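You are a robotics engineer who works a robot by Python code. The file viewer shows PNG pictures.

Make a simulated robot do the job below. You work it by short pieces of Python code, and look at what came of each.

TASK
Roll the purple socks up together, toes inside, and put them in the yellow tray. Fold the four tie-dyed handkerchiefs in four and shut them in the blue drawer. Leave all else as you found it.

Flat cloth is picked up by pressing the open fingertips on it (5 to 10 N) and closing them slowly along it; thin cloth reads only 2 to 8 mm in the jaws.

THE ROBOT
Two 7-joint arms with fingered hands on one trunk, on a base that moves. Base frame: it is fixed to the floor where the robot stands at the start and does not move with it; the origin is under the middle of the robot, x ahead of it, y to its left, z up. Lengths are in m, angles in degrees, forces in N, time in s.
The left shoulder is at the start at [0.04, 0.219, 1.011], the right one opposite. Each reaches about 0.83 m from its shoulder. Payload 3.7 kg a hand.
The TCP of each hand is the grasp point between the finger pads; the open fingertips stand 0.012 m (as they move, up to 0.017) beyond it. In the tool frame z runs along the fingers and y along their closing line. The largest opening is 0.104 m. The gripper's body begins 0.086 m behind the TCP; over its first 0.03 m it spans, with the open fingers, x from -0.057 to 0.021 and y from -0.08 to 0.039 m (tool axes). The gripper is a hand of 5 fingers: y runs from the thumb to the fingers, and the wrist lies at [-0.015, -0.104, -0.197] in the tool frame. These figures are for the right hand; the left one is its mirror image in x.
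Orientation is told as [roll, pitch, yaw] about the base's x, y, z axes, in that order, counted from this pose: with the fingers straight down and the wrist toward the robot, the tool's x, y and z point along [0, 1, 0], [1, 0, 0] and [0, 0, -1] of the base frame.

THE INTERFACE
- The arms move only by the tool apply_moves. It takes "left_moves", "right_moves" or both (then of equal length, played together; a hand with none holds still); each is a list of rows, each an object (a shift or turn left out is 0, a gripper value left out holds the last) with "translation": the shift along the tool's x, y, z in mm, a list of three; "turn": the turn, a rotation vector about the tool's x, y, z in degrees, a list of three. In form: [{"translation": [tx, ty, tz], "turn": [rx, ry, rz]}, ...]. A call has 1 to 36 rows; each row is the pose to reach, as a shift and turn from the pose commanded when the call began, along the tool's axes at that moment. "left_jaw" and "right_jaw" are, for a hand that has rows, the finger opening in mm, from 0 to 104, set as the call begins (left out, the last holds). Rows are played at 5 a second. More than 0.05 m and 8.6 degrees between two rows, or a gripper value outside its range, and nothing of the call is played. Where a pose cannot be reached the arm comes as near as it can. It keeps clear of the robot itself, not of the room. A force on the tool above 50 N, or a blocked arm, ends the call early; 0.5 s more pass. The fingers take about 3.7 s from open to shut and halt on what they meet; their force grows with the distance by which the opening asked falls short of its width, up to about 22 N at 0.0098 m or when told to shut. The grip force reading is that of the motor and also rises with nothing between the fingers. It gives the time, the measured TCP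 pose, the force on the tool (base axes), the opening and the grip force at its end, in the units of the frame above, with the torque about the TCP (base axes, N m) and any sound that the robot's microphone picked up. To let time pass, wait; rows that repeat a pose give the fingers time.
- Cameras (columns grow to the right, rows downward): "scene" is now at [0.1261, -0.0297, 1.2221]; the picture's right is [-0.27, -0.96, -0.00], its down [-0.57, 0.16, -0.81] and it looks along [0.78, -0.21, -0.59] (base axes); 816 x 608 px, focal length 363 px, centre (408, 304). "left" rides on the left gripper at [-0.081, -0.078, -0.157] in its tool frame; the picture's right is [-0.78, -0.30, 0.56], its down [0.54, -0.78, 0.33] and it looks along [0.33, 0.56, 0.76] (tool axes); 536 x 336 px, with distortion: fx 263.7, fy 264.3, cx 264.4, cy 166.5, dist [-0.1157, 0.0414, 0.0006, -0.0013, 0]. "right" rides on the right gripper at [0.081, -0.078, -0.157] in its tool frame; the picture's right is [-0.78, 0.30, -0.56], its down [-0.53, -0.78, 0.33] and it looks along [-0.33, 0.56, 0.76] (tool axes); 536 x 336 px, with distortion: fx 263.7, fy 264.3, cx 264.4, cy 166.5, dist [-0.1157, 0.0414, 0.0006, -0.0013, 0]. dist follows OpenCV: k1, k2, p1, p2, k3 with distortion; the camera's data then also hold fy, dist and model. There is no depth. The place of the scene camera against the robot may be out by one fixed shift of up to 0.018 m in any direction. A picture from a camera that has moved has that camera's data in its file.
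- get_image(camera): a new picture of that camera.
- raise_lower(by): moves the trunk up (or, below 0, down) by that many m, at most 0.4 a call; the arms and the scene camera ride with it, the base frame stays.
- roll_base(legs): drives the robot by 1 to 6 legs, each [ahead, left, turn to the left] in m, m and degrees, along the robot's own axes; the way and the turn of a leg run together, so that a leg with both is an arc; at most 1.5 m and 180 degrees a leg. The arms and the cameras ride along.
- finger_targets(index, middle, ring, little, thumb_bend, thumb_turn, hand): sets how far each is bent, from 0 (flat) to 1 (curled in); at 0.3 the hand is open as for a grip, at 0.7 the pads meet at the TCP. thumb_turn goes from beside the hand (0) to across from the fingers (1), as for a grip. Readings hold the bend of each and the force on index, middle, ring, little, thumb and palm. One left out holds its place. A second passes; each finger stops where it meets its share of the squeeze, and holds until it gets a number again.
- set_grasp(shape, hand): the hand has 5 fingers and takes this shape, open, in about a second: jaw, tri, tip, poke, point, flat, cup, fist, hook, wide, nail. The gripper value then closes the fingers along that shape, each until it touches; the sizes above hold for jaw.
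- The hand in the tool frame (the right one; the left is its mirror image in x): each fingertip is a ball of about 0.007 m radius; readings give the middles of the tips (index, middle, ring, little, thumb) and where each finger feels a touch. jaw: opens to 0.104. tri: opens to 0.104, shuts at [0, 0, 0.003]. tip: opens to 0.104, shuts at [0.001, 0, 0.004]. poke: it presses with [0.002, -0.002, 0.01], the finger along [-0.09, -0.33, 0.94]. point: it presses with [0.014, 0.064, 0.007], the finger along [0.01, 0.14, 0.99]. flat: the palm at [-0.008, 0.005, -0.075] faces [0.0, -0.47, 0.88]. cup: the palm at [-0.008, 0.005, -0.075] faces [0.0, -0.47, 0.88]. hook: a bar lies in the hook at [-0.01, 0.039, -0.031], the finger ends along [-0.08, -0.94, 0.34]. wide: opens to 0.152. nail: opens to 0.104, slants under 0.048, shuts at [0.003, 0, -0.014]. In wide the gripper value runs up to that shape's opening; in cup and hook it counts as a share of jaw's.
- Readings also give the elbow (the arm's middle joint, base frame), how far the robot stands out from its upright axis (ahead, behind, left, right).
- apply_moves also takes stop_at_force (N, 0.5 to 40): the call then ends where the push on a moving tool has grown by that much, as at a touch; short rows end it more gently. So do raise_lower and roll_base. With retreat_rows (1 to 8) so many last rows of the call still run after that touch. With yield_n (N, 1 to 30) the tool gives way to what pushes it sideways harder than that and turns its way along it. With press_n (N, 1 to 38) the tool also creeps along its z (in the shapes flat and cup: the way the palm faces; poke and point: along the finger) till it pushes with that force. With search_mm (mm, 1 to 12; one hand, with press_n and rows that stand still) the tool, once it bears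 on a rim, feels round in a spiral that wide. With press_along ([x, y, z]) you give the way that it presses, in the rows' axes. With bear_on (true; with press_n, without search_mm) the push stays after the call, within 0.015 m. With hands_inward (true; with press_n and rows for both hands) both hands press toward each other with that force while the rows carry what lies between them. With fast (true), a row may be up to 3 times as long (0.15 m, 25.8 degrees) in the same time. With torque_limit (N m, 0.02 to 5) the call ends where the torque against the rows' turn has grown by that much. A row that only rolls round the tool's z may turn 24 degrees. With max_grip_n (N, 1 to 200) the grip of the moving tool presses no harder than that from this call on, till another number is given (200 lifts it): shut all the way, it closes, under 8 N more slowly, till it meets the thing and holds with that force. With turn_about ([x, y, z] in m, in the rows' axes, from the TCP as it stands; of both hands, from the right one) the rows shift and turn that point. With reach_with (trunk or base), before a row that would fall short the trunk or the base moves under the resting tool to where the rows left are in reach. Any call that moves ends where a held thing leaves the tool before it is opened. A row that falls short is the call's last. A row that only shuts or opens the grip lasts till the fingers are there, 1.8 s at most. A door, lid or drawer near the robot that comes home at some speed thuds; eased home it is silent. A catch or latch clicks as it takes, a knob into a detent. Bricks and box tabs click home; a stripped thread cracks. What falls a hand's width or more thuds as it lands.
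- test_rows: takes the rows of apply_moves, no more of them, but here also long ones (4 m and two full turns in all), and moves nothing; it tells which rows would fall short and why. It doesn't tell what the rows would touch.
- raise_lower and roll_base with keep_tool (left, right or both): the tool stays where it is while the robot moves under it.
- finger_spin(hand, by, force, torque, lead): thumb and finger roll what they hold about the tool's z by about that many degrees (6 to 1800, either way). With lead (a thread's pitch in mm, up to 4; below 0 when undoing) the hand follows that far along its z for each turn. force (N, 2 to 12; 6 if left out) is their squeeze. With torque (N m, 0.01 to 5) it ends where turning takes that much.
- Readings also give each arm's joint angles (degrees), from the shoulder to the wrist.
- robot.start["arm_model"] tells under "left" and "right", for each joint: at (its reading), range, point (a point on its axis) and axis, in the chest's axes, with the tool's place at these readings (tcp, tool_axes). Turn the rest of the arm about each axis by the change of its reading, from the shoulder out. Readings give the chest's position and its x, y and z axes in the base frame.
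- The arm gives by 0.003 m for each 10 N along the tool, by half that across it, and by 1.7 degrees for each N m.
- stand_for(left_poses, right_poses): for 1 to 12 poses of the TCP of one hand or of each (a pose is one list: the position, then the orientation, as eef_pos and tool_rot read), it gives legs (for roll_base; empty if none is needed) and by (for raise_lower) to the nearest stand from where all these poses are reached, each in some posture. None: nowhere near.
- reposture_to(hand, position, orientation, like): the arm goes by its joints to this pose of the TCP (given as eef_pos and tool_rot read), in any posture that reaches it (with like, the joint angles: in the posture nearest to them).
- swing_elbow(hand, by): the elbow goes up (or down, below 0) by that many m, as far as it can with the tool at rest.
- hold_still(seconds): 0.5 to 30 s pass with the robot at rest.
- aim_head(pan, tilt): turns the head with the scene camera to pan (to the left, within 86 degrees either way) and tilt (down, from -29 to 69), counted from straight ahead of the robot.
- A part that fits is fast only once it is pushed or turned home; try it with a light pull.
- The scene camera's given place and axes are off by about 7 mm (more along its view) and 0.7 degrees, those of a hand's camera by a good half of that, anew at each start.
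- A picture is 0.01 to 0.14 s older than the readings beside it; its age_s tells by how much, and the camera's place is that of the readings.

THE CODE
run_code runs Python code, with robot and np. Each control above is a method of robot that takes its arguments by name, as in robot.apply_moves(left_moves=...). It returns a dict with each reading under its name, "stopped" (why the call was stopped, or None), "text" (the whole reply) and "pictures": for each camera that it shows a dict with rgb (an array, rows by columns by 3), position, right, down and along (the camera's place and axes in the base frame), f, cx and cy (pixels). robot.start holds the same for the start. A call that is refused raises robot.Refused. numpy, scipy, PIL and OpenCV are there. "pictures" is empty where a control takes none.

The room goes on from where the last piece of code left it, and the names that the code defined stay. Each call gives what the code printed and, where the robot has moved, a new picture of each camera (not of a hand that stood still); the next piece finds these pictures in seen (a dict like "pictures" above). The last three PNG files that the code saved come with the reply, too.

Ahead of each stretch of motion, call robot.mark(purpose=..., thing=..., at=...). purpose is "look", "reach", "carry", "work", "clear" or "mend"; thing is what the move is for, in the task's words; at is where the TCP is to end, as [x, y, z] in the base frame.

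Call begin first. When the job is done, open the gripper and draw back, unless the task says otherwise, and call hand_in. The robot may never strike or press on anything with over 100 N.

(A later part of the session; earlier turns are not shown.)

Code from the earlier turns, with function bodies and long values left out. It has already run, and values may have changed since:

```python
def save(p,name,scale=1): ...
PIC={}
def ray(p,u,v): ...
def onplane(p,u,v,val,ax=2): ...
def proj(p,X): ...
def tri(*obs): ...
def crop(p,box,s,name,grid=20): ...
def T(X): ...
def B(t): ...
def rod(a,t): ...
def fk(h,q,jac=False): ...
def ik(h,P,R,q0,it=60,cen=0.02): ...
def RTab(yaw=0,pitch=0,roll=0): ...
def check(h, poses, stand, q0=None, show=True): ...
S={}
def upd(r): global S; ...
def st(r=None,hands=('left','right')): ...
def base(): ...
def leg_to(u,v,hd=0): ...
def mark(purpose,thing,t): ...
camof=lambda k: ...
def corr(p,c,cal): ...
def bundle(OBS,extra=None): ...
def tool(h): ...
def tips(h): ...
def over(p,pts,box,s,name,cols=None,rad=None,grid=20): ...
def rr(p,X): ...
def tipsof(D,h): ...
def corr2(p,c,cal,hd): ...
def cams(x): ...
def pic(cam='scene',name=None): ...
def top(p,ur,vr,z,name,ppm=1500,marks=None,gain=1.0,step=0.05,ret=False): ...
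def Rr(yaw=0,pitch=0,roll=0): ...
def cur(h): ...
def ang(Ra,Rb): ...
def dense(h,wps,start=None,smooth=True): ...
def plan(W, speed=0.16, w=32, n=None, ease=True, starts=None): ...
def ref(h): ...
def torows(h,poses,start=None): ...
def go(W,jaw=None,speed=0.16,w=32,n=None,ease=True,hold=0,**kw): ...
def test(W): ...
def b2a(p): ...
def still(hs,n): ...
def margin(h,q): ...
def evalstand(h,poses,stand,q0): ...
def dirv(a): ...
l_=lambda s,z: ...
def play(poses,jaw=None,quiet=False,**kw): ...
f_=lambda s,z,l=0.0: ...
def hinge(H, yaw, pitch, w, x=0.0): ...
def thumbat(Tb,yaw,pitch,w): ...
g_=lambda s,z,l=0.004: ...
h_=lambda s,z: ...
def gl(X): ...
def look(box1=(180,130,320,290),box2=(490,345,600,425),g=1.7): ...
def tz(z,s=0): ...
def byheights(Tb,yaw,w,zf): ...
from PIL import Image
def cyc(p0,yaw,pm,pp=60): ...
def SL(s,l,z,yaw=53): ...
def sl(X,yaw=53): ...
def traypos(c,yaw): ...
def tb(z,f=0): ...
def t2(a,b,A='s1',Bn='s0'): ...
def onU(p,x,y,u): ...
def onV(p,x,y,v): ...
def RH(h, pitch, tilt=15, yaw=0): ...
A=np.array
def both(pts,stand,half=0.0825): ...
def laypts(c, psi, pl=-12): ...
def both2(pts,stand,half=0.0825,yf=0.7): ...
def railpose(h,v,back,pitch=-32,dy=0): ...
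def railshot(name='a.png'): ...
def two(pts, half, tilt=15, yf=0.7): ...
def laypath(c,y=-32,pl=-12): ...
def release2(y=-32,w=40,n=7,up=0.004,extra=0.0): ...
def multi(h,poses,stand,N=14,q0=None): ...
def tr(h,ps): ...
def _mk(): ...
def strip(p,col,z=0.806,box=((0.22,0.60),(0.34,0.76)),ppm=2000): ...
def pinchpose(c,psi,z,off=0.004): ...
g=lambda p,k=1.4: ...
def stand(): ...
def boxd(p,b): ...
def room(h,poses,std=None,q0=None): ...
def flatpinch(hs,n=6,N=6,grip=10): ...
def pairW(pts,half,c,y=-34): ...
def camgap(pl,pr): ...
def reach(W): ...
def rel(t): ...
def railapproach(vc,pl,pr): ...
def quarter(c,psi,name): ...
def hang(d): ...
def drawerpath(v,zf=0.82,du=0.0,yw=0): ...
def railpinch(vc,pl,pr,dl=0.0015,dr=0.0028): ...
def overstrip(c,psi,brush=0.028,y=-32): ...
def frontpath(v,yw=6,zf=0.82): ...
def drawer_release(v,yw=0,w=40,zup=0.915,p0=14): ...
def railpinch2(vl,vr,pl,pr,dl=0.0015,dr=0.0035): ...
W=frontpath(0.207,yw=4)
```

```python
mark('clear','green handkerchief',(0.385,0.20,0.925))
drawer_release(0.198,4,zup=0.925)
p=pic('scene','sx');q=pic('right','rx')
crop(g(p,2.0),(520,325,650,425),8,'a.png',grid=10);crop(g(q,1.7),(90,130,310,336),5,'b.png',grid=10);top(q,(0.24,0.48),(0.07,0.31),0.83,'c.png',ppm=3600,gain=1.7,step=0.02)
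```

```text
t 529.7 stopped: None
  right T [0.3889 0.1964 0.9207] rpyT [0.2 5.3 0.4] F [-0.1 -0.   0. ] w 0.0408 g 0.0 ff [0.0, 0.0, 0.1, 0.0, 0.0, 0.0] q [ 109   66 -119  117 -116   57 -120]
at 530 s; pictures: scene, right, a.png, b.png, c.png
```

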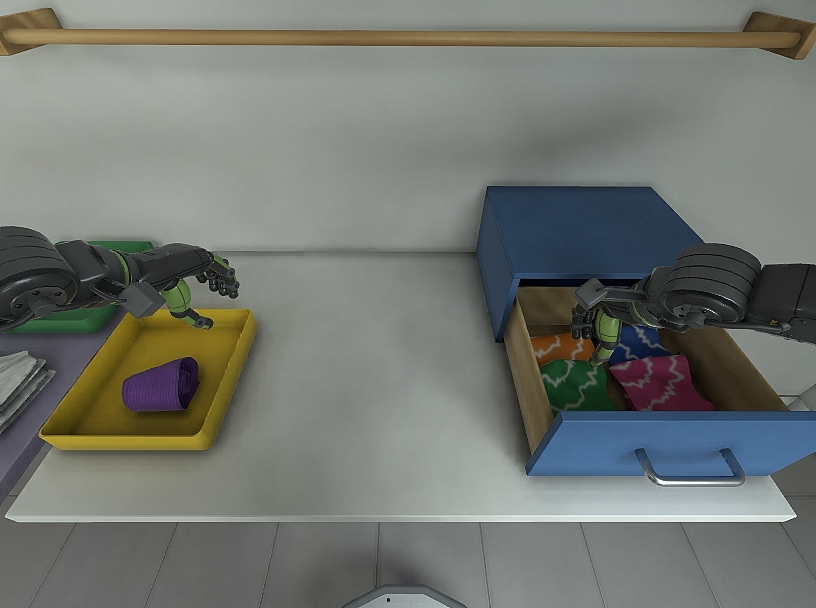

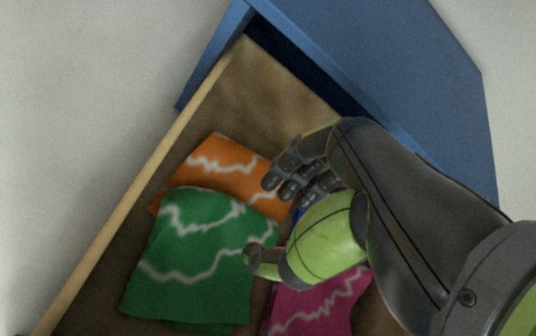

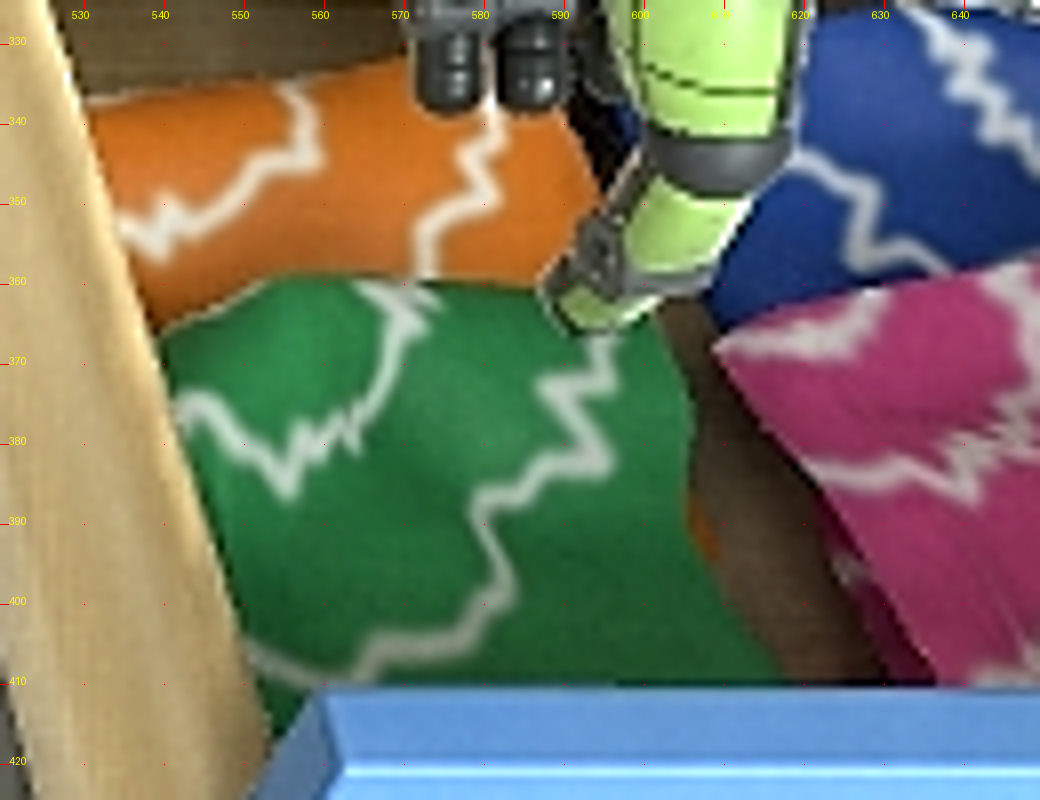

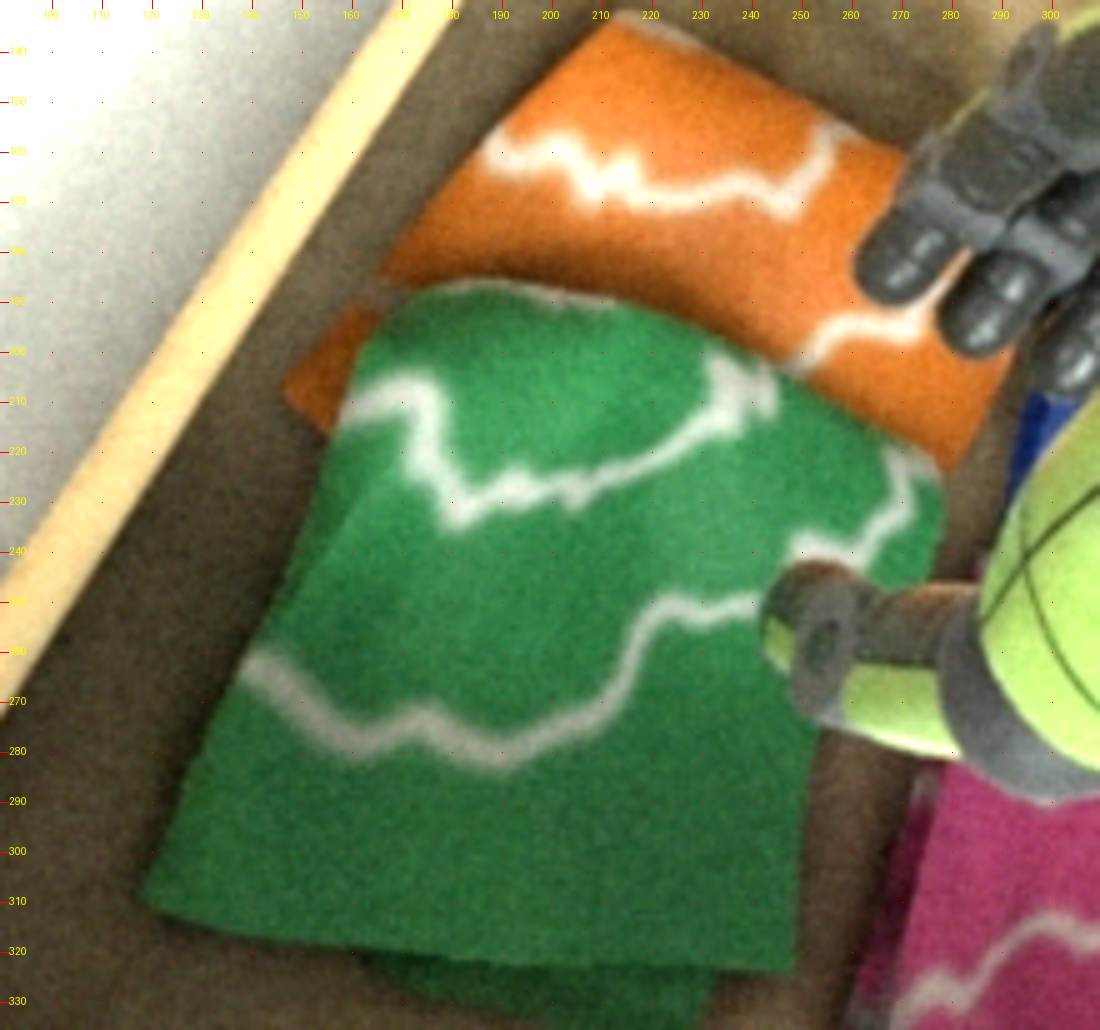

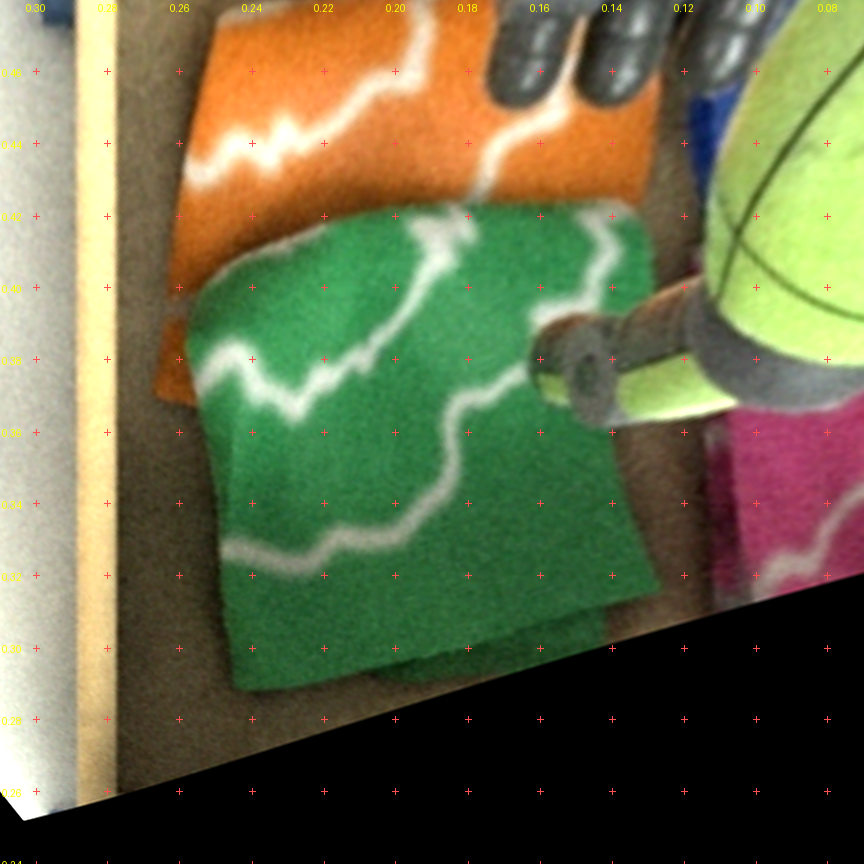

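```python
pairs={'g ring2 left':((544,375),(172,207)),'g ring2 dip':((555.5,386),(181,233)),'g ring2 far':((571,362),(237,206)),'g ring3 a':((595,382),(249,247)),'g ring3 b':((580,388),(222,251)),'g ring3 c':((566,405),(174,273)),'g ring3 far':((595,372),(261,241)),
'o ring2':((539,356),(208,170)),'o ring2 b':((559,345),(247,171)),'o ring2 far':((556,336),(255,155))}
for k,(a,b) in pairs.items():
    X,e=tri(('sx',*a),('rx',*b));print(k,np.round(T(X),3),e)
```

```text
g ring2 left [0.376 0.249 0.854] [0.0016, 0.0016]
g ring2 dip [0.363 0.229 0.841] [0.0011, 0.0011]
g ring2 far [0.411 0.19  0.841] [0.0025, 0.0025]
g ring3 a [0.387 0.147 0.815] [0.0026, 0.0026]
g ring3 b [0.369 0.181 0.825] [0.0005, 0.0005]
g ring3 c [0.331 0.218 0.835] [0.0003, 0.0003]
g ring3 far [0.395 0.149 0.834] [0.0, 0.0]
o ring2 [0.436 0.233 0.824] [0.0003, 0.0003]
o ring2 b [0.455 0.194 0.832] [0.0016, 0.0016]
o ring2 far [0.479 0.193 0.831] [0.0022, 0.0022]
at 530 s; pictures: none, as the robot has not moved
```

```python
W=[((0.368,0.218,0.905),Rr(0,6)),((0.355,0.230,0.878),Rr(0,6)),((0.360,0.233,0.859),Rr(0,5)),((0.366,0.235,0.842),Rr(0,4))]
room('right',W)
if reach({'right':W}):
    mark('work','green handkerchief',W[-1][0])
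    go({'right':W},jaw={'right':62},speed=0.06)
    play(still(['right'],3),press_n=4)
    mark('clear','green handkerchief',(0.35,0.17,1.01))
    go({'right':[((0.367,0.234,0.87),Rr(0,4)),((0.368,0.215,0.94),Rr(0,4)),((0.35,0.175,1.015),Rr(0,3))]},jaw={'right':50},speed=0.13)
    p=pic('scene','sx');q=pic('right','rx')
    crop(g(p,1.8),(510,310,730,425),5,'a.png',grid=10);top(q,(0.24,0.54),(-0.05,0.29),0.826,'c.png',ppm=2800,gain=1.6,step=0.02)
```

```text
right [0.368 0.218 0.905] marg 22 [  87   67  -97  121 -123   66 -118] near wallL [0.156, 0.063, 0.113, 0.04] elbow [ 0.1  -0.02  1.15]
right [0.355 0.23  0.878] marg 20 [  78   66  -92  123 -129   67 -114] near wallL [0.126, 0.036, 0.088, 0.016] elbow [ 0.1  -0.02  1.13]
right [0.36  0.233 0.859] marg 21 [  73   65  -90  122 -134   66 -113] near wallL [0.106, 0.023, 0.069, 0.011] elbow [ 0.1  -0.02  1.12]
right [0.366 0.235 0.842] marg 23 [  69   63  -89  120 -138   64 -112] near wallL [0.088, 0.016, 0.052, 0.009] elbow [ 0.11 -0.01  1.1 ]
every row is in reach
t 532.4 stopped: None
  right T [0.3664 0.234  0.8385] rpyT [0.  4.3 0.2] F [-0.7 -0.2  1.6] w 0.0604 g 0.0 ff [0.0, 0.0, 0.0, 0.0, 0.1, 0.1] q [  95   60 -121  120 -137   55 -101]
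t 533.5 stopped: None
  right T [0.3664 0.2334 0.8381] rpyT [-0.   4.1  0.2] F [-0.8 -0.3  3.5] w 0.0622 g 0.0 ff [0.0, 0.0, 0.0, 0.0, 0.0, 0.0] q [  95   60 -121  120 -137   55 -101]
t 536.3 stopped: None
  right T [0.35   0.1751 1.0136] rpyT [0.2 3.  0. ] F [-0.2 -0.2  0.1] w 0.0493 g 0.0 ff [0.0, 0.0, 0.0, 0.1, 0.1, 0.0] q [ 117   76 -108  125 -106   71 -128]
at 536 s; pictures: scene, right, a.png, c.png
```

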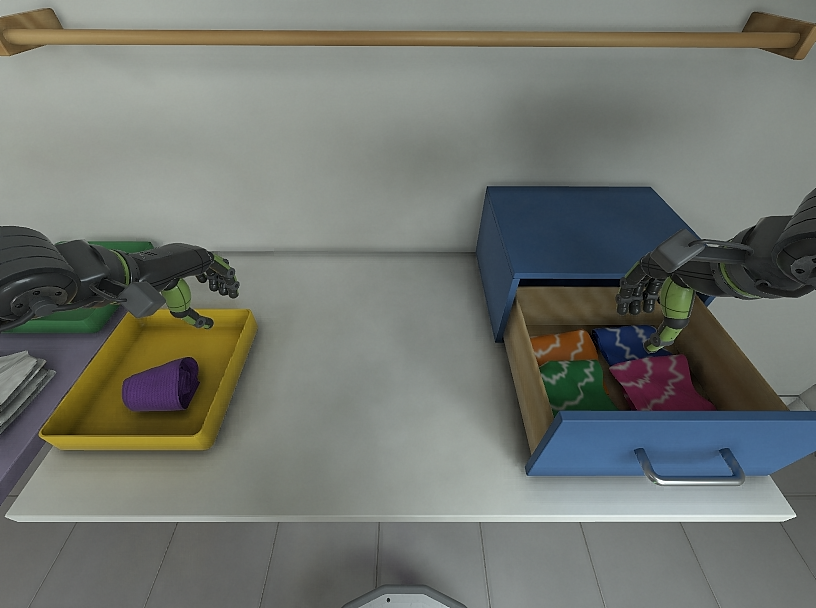

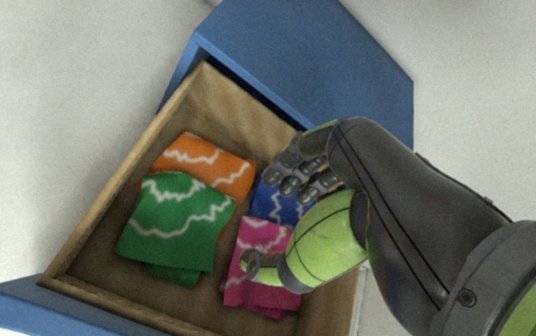

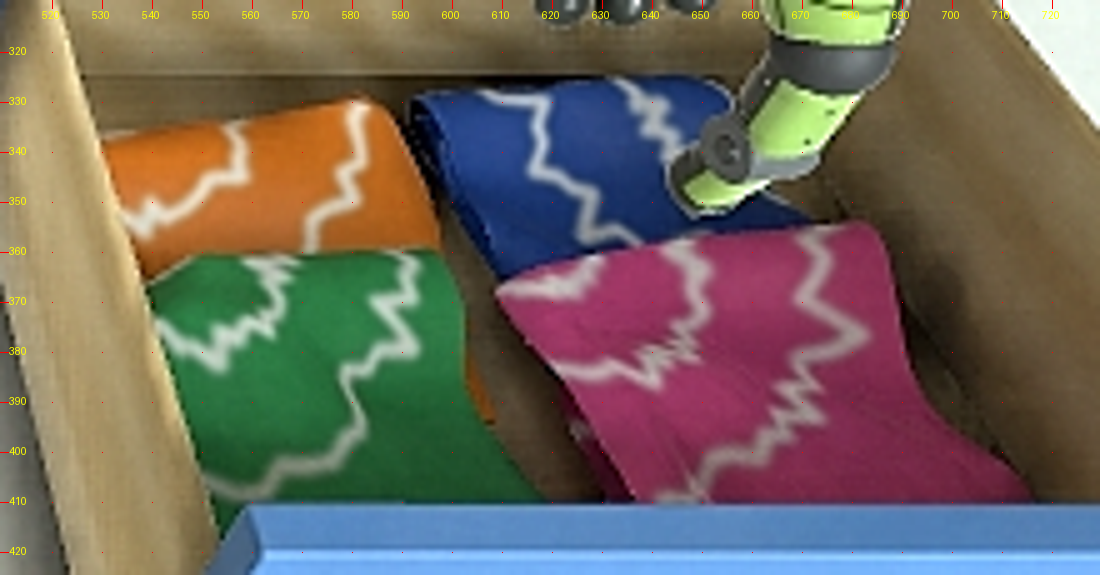

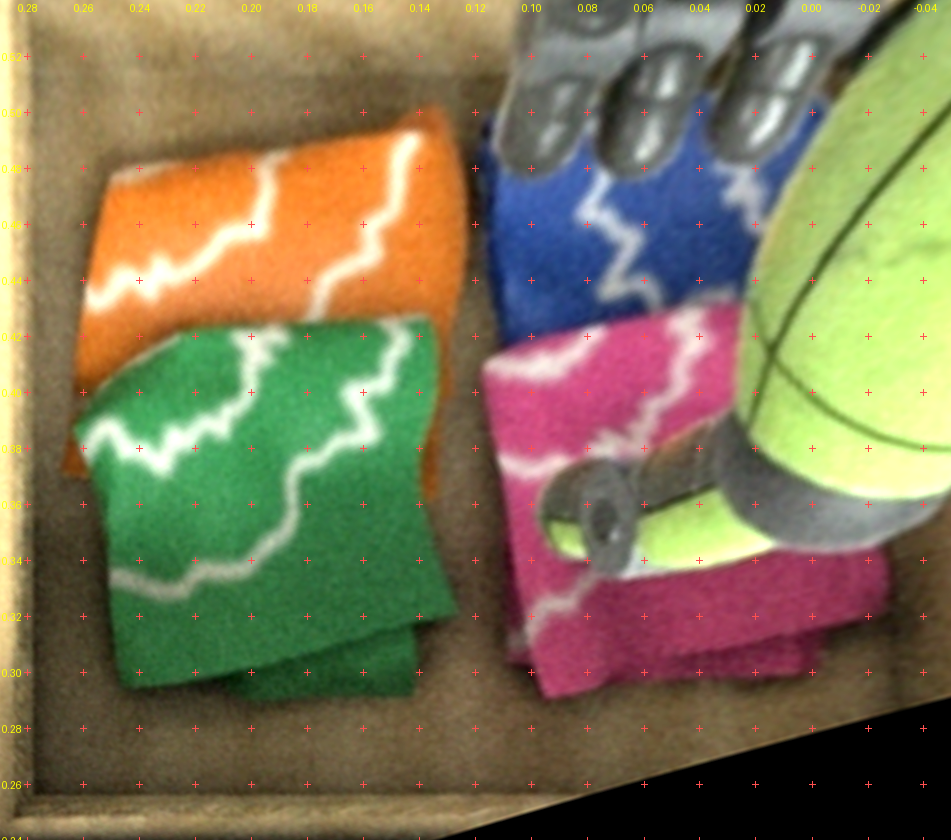

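```python
def thumbpose(Tb,pitch,tilt,w=90,yaw=0):
    R=RH('right',pitch,tilt,yaw);return (A(Tb,float)-R@A([0,-w/2000-0.0075,0.003]),R)
def lowfinger(ps,w=90):
    t,R=ps;f=A([[0.006,0,0.004],[-0.011,0,0.004],[-0.028,0,0],[-0.043,0,-0.017]])+[0,w/2000+0.007,0];X=t+f@R.T;return np.round([X[:,0].max()+0.008,X[:,2].min()-0.008],3)
for p0,tl in((-5,10),(-8,8),(-10,5),(-12,10)):
    W=[thumbpose((0.25,0.14,1.012),p0+3,tl),thumbpose((0.213,0.125,0.997),p0,tl),thumbpose((0.213,0.122,0.958),p0,tl),thumbpose((0.28,0.122,0.958),-18,tl),thumbpose((0.35,0.122,0.958),-28,tl),thumbpose((0.44,0.122,0.958),-30,tl),thumbpose((0.48,0.122,0.958),-30,tl)]
    print(p0,tl);reach({'right':W});print(evalstand('right',W,stand(),S['right_joint angles']),[lowfinger(w_).tolist() for w_ in W[2:]])
```

```text
-5 10
every row is in reach
[13, 7, 7, 12, 13, 21, 27] [[0.325, 0.956], [0.388, 0.98], [0.452, 0.997], [0.54, 1.0], [0.58, 1.0]]
-8 8
every row is in reach
[10, 4, 5, 11, 11, 19, 24] [[0.325, 0.962], [0.388, 0.98], [0.451, 0.997], [0.54, 1.0], [0.58, 1.0]]
-10 5
every row is in reach
[8, 3, 3, 9, 8, 15, 20] [[0.324, 0.966], [0.388, 0.98], [0.451, 0.997], [0.539, 1.001], [0.579, 1.001]]
-12 10
every row is in reach
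[9, 4, 4, 12, 13, 22, 27] [[0.324, 0.969], [0.388, 0.98], [0.452, 0.997], [0.54, 1.0], [0.58, 1.0]]
at 536 s; pictures: scene
```

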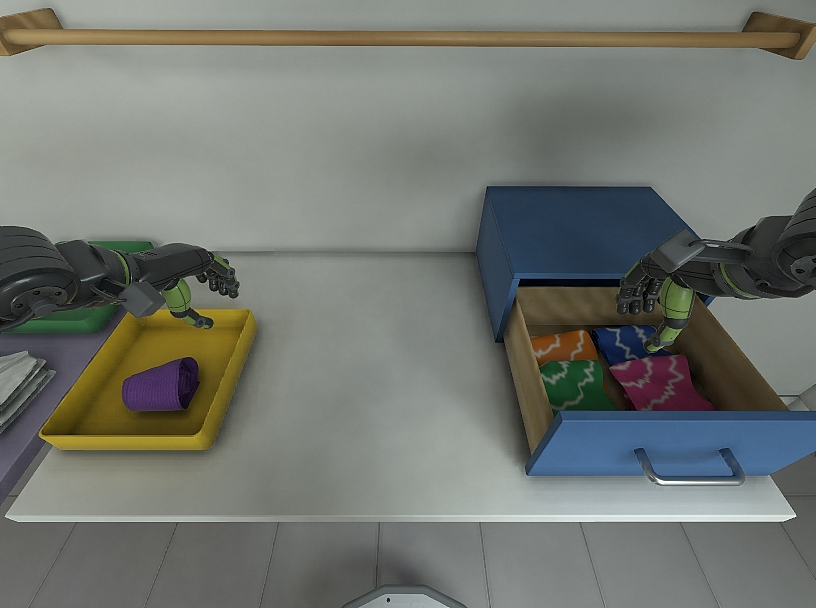

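```python
tl=12
W=[thumbpose((0.255,0.145,1.012),1,8),thumbpose((0.214,0.126,0.998),-2,tl),thumbpose((0.212,0.122,0.958),-3,tl)]
if reach({'right':W}):
    mark('reach','blue drawer',W[-1][0])
    go({'right':W},jaw={'right':90},speed=0.11)
    print(np.round(T(tips('right')),3))
```

```text
every row is in reach
t 538.4 stopped: None
  right T [0.2627 0.1216 0.9621] rpyT [12.2 -2.8 -0.2] F [-0.2  0.3  0.5] w 0.0888 g 0.0 ff [0.0, 0.0, 0.0, 0.0, 0.1, 0.0] q [ 120  111 -116  135 -104   58 -148]
[[0.314 0.128 0.962]
 [0.315 0.112 0.959]
 [0.314 0.093 0.959]
 [0.312 0.077 0.97 ]
 [0.21  0.123 0.956]]
at 538 s; pictures: scene, right
```

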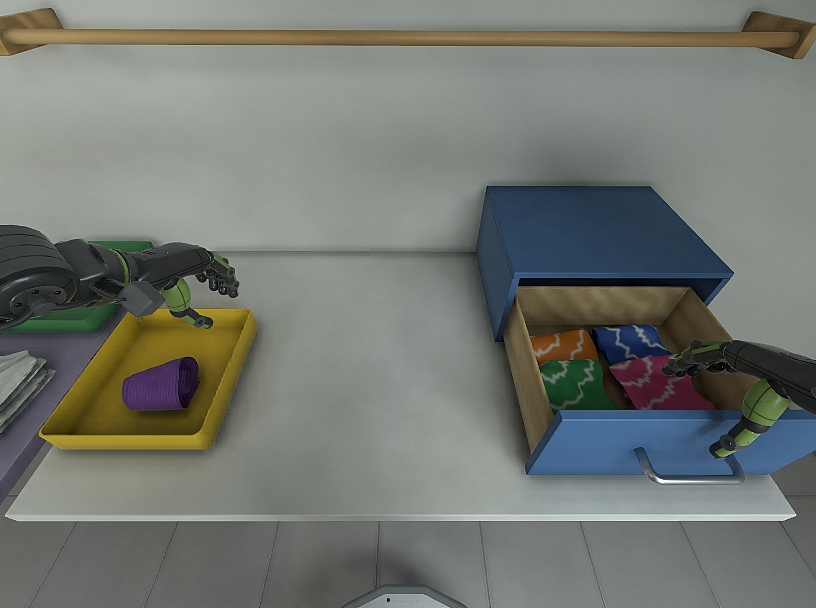

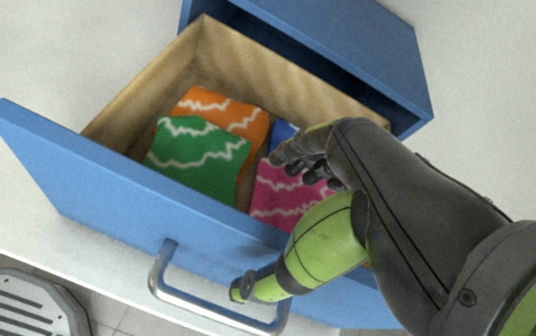

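```python
W=[thumbpose((0.232,0.122,0.958),-6,tl),thumbpose((0.28,0.122,0.958),-16,tl),thumbpose((0.35,0.122,0.958),-27,tl),thumbpose((0.435,0.122,0.958),-29,tl)]
if reach({'right':W}):
    mark('work','blue drawer',thumbpose((0.467,0.122,0.958),-29,tl)[0])
    go({'right':W},speed=0.06)
    print(np.round(T(tips('right')),3))
```

```text
every row is in reach
t 542.9 stopped: None
  right T [0.4764 0.1211 0.9831] rpyT [ 12.4 -28.7  -0.2] F [-6.1 -1.1  1.8] w 0.0898 g 0.1 ff [0.0, 0.0, 0.1, 0.0, 5.2, 0.0] q [ 107   80 -120  108 -148   19 -106]
[[0.523 0.127 1.005]
 [0.525 0.111 1.003]
 [0.524 0.093 1.003]
 [0.517 0.077 1.013]
 [0.432 0.122 0.955]]
at 543 s; pictures: scene, right
```

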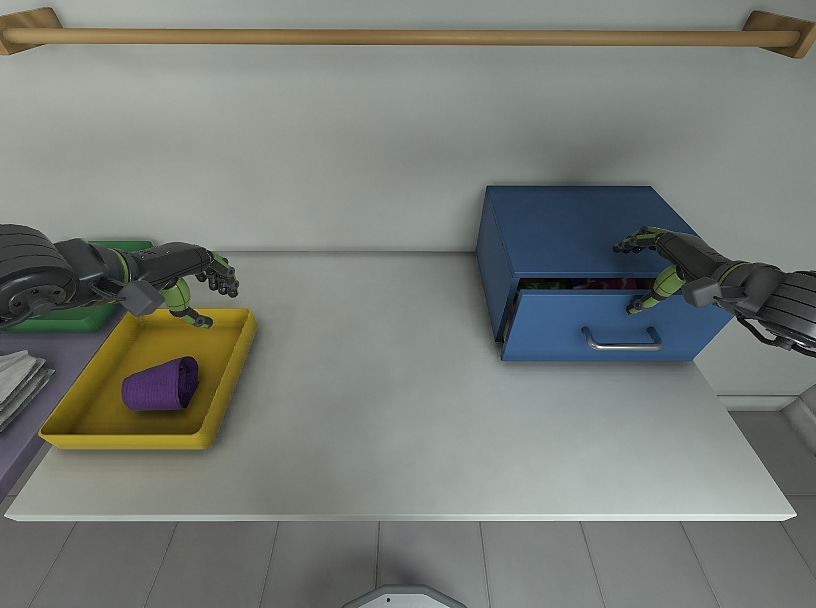

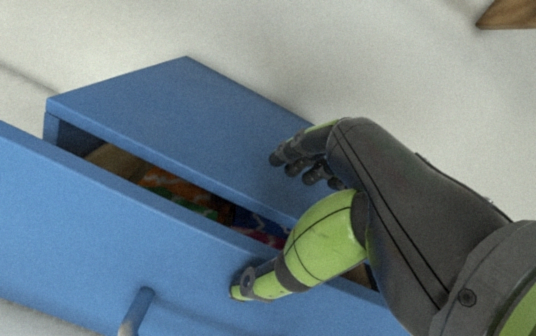

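```python
P,R=ref('right')
rows=[(P+[0.004*i,0,0],R) for i in range(1,13)]
r=play({'right':rows},stop_at_force=6)
print(np.round(T(tips('right')),3));print([l for l in r['text'].split('\n') if 'sound' in l.lower() or 'heard' in l.lower() or 'click' in l.lower()])
q=pic('right','rx');p=pic('scene','sx');crop(g(p,1.4),(470,230,750,370),4,'a.png')
```

```text
>> ['heard: thud', "stopped in row 12 (right hand): the force on the tool changed by as much as was asked; the commanded pose now lies on the row's line, as far along as the tool got"]
t 545.9 stopped: stopped in row 12 (right hand): the force on the tool changed by as much as was asked; the commanded pose now lies on the row's line, as far along as the tool got
  right T [0.5144 0.1215 0.9828] rpyT [ 12.5 -27.8  -0.1] F [-11.2  -1.3   2.8] w 0.0901 g 0.0 ff [0.0, 0.0, 0.0, 0.1, 10.0, 0.0] q [ 104   72 -118   99 -141   16 -110]
[[0.561 0.128 1.004]
 [0.563 0.112 1.002]
 [0.563 0.093 1.002]
 [0.556 0.077 1.012]
 [0.467 0.122 0.954]]
['heard: thud']
at 546 s; pictures: scene, right, a.png
```

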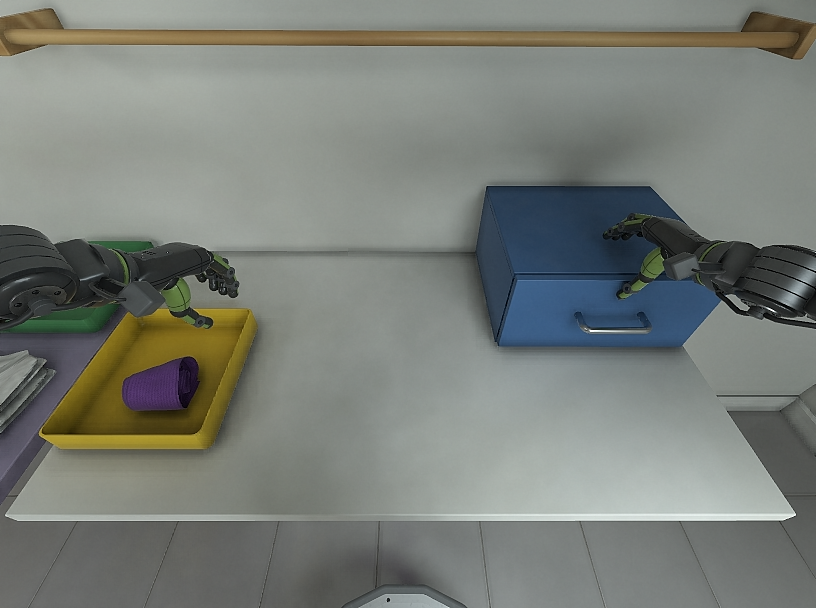

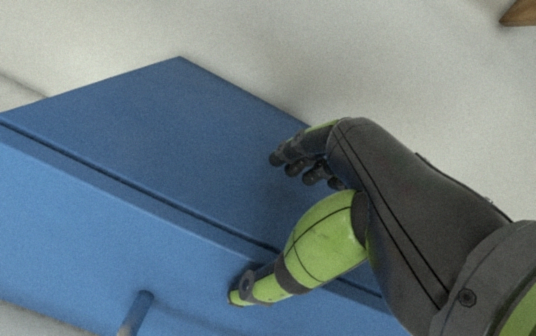

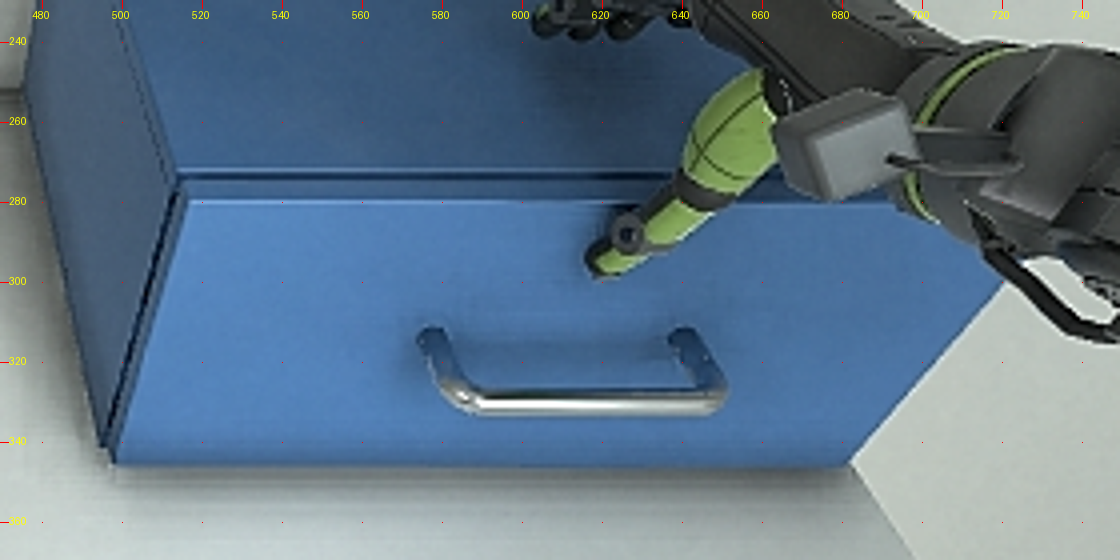

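```python
P,R=cur('right');Pl,Rl=ref('left')
W={'right':[(P+[-0.04,0,0.005],R),(P+[-0.10,0.01,0.05],RH('right',-22,10)),((0.36,0.15,1.09),RH('right',-12,8))],
   'left':[(Pl+[-0.005,0.008,0.02],Rl),(Pl+[-0.025,0.03,0.07],RH('left',-12,4,-11)),((0.36,0.80,1.09),RH('left',-12,8,-2))]}
if reach(W):
    mark('clear','blue drawer',W['right'][-1][0])
    r=go(W,jaw={'left':90},speed=0.12)
    p=pic('scene','sx');l=pic('left','lx');q=pic('right','rx')
    crop(g(p,1.4),(470,180,750,370),4,'a.png');crop(g(p,1.5),(100,330,230,430),8,'b.png')
    Image.fromarray(PIC['s_tray']['rgb']).save('c.png')
```

```text
every row is in reach
t 549.0 stopped: None
  right T [0.3617 0.1517 1.0884] rpyT [  7.8 -13.2   0. ] F [-0.7  0.2  0.2] w 0.0894 g 0.0 ff [0.0, 0.0, 0.0, 0.1, 0.0, 0.0] q [ 122   88 -102  126 -104   62 -135]
  left T [0.3601 0.7985 1.0903] rpyT [ -7.6 -11.9  -1.9] F [-0.1 -0.1 -0.2] w 0.0898 g 0.1 ff [0.0, 0.0, 0.0, 0.1, 0.1, 0.0] q [  81   86  -59  126 -103   66 -137]
at 549 s; pictures: scene, right, left, a.png, b.png, c.png
```

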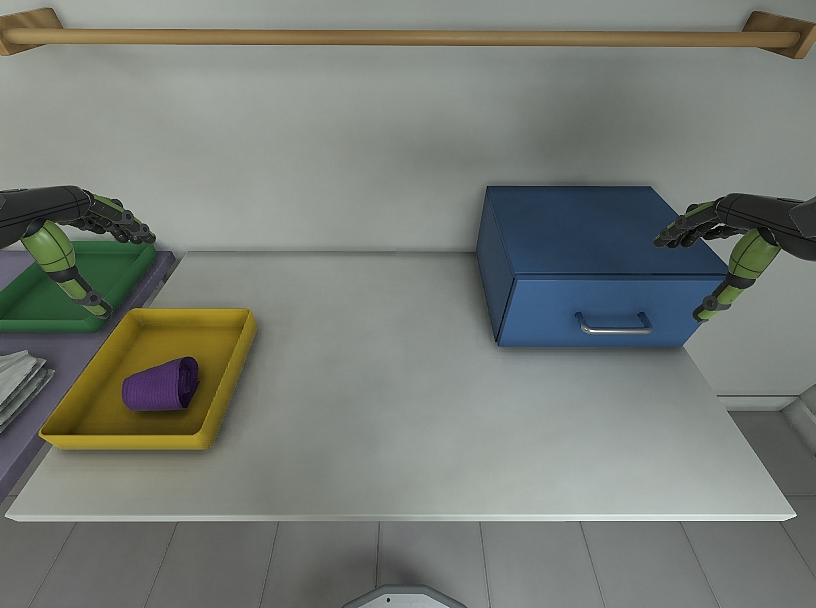

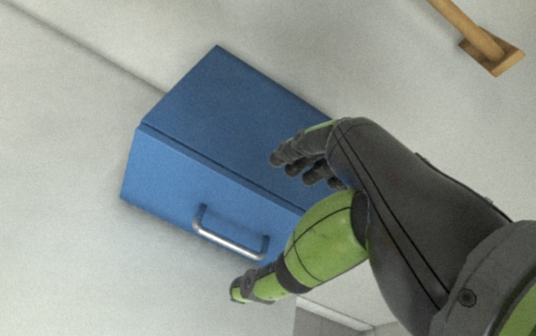

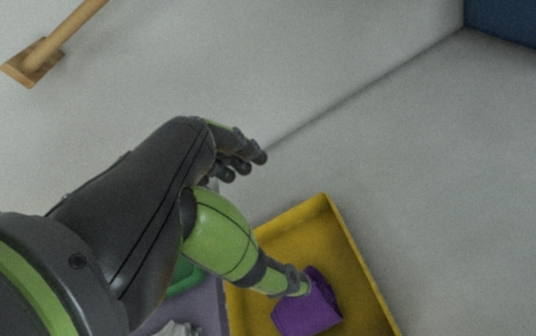

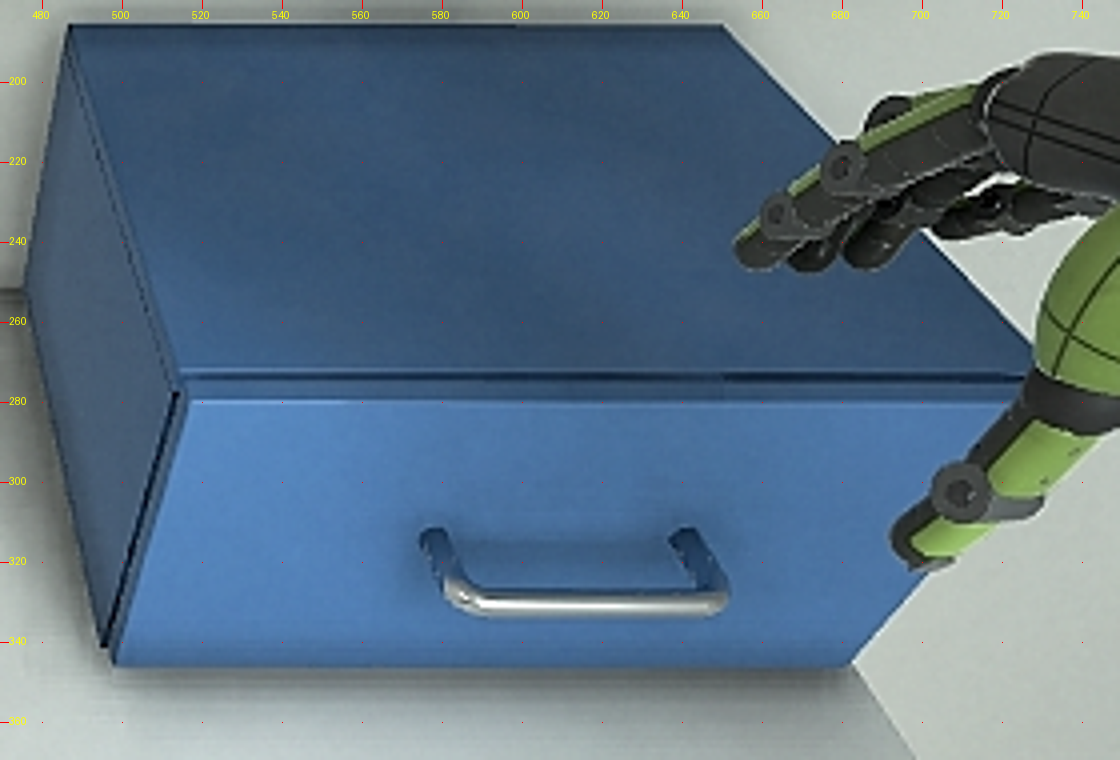

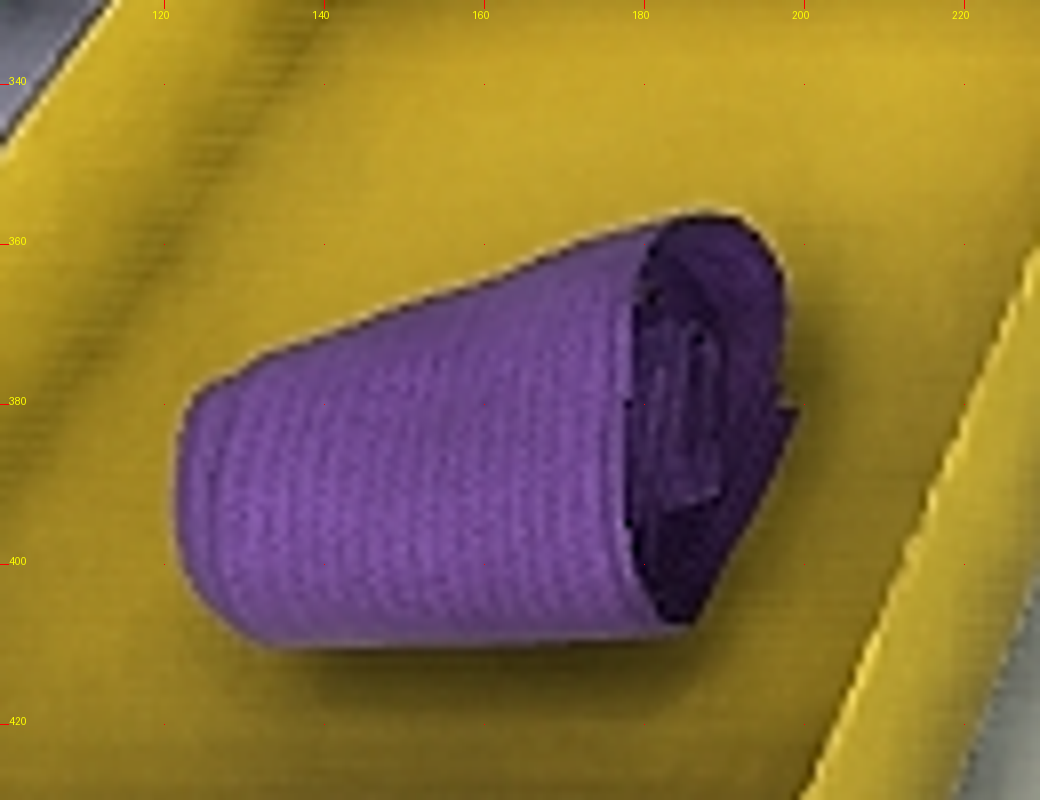

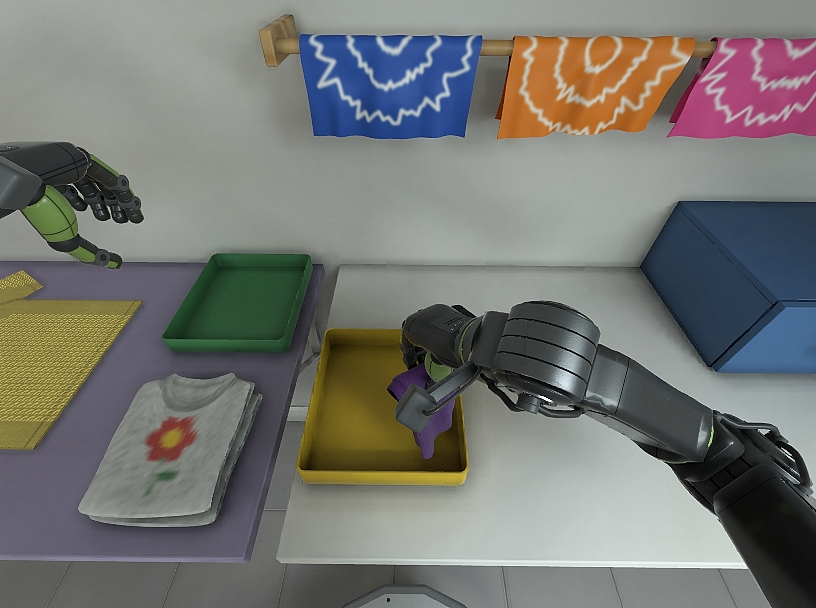

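```python
ims=[top(PIC[k],(0.42,0.54),(0.12,0.33),0.976,None,ppm=4500,gain=1.5,step=0.02) for k in('cab0','dr_s','sx')]
o=Image.new('RGB',(ims[0].width,ims[0].height*3))
for i,m in enumerate(ims): o.paste(m,(0,i*m.height))
o.save('a.png')
```

```text
at 549 s; pictures: a.png
```

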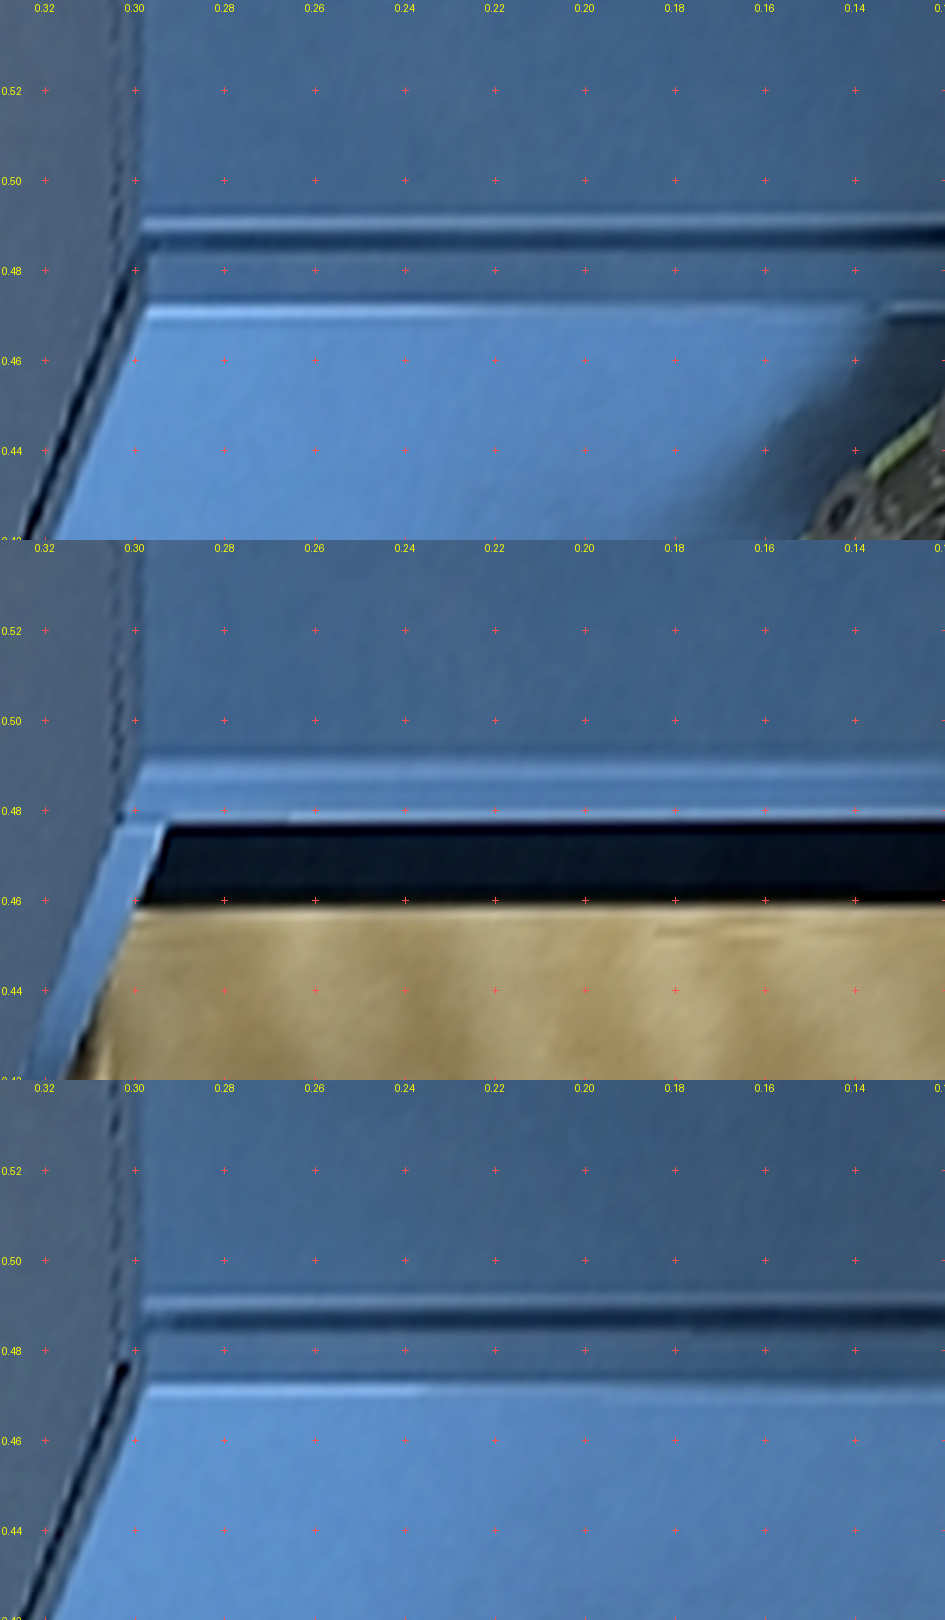

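Request:
hand_in()

```text
Handed in.
```

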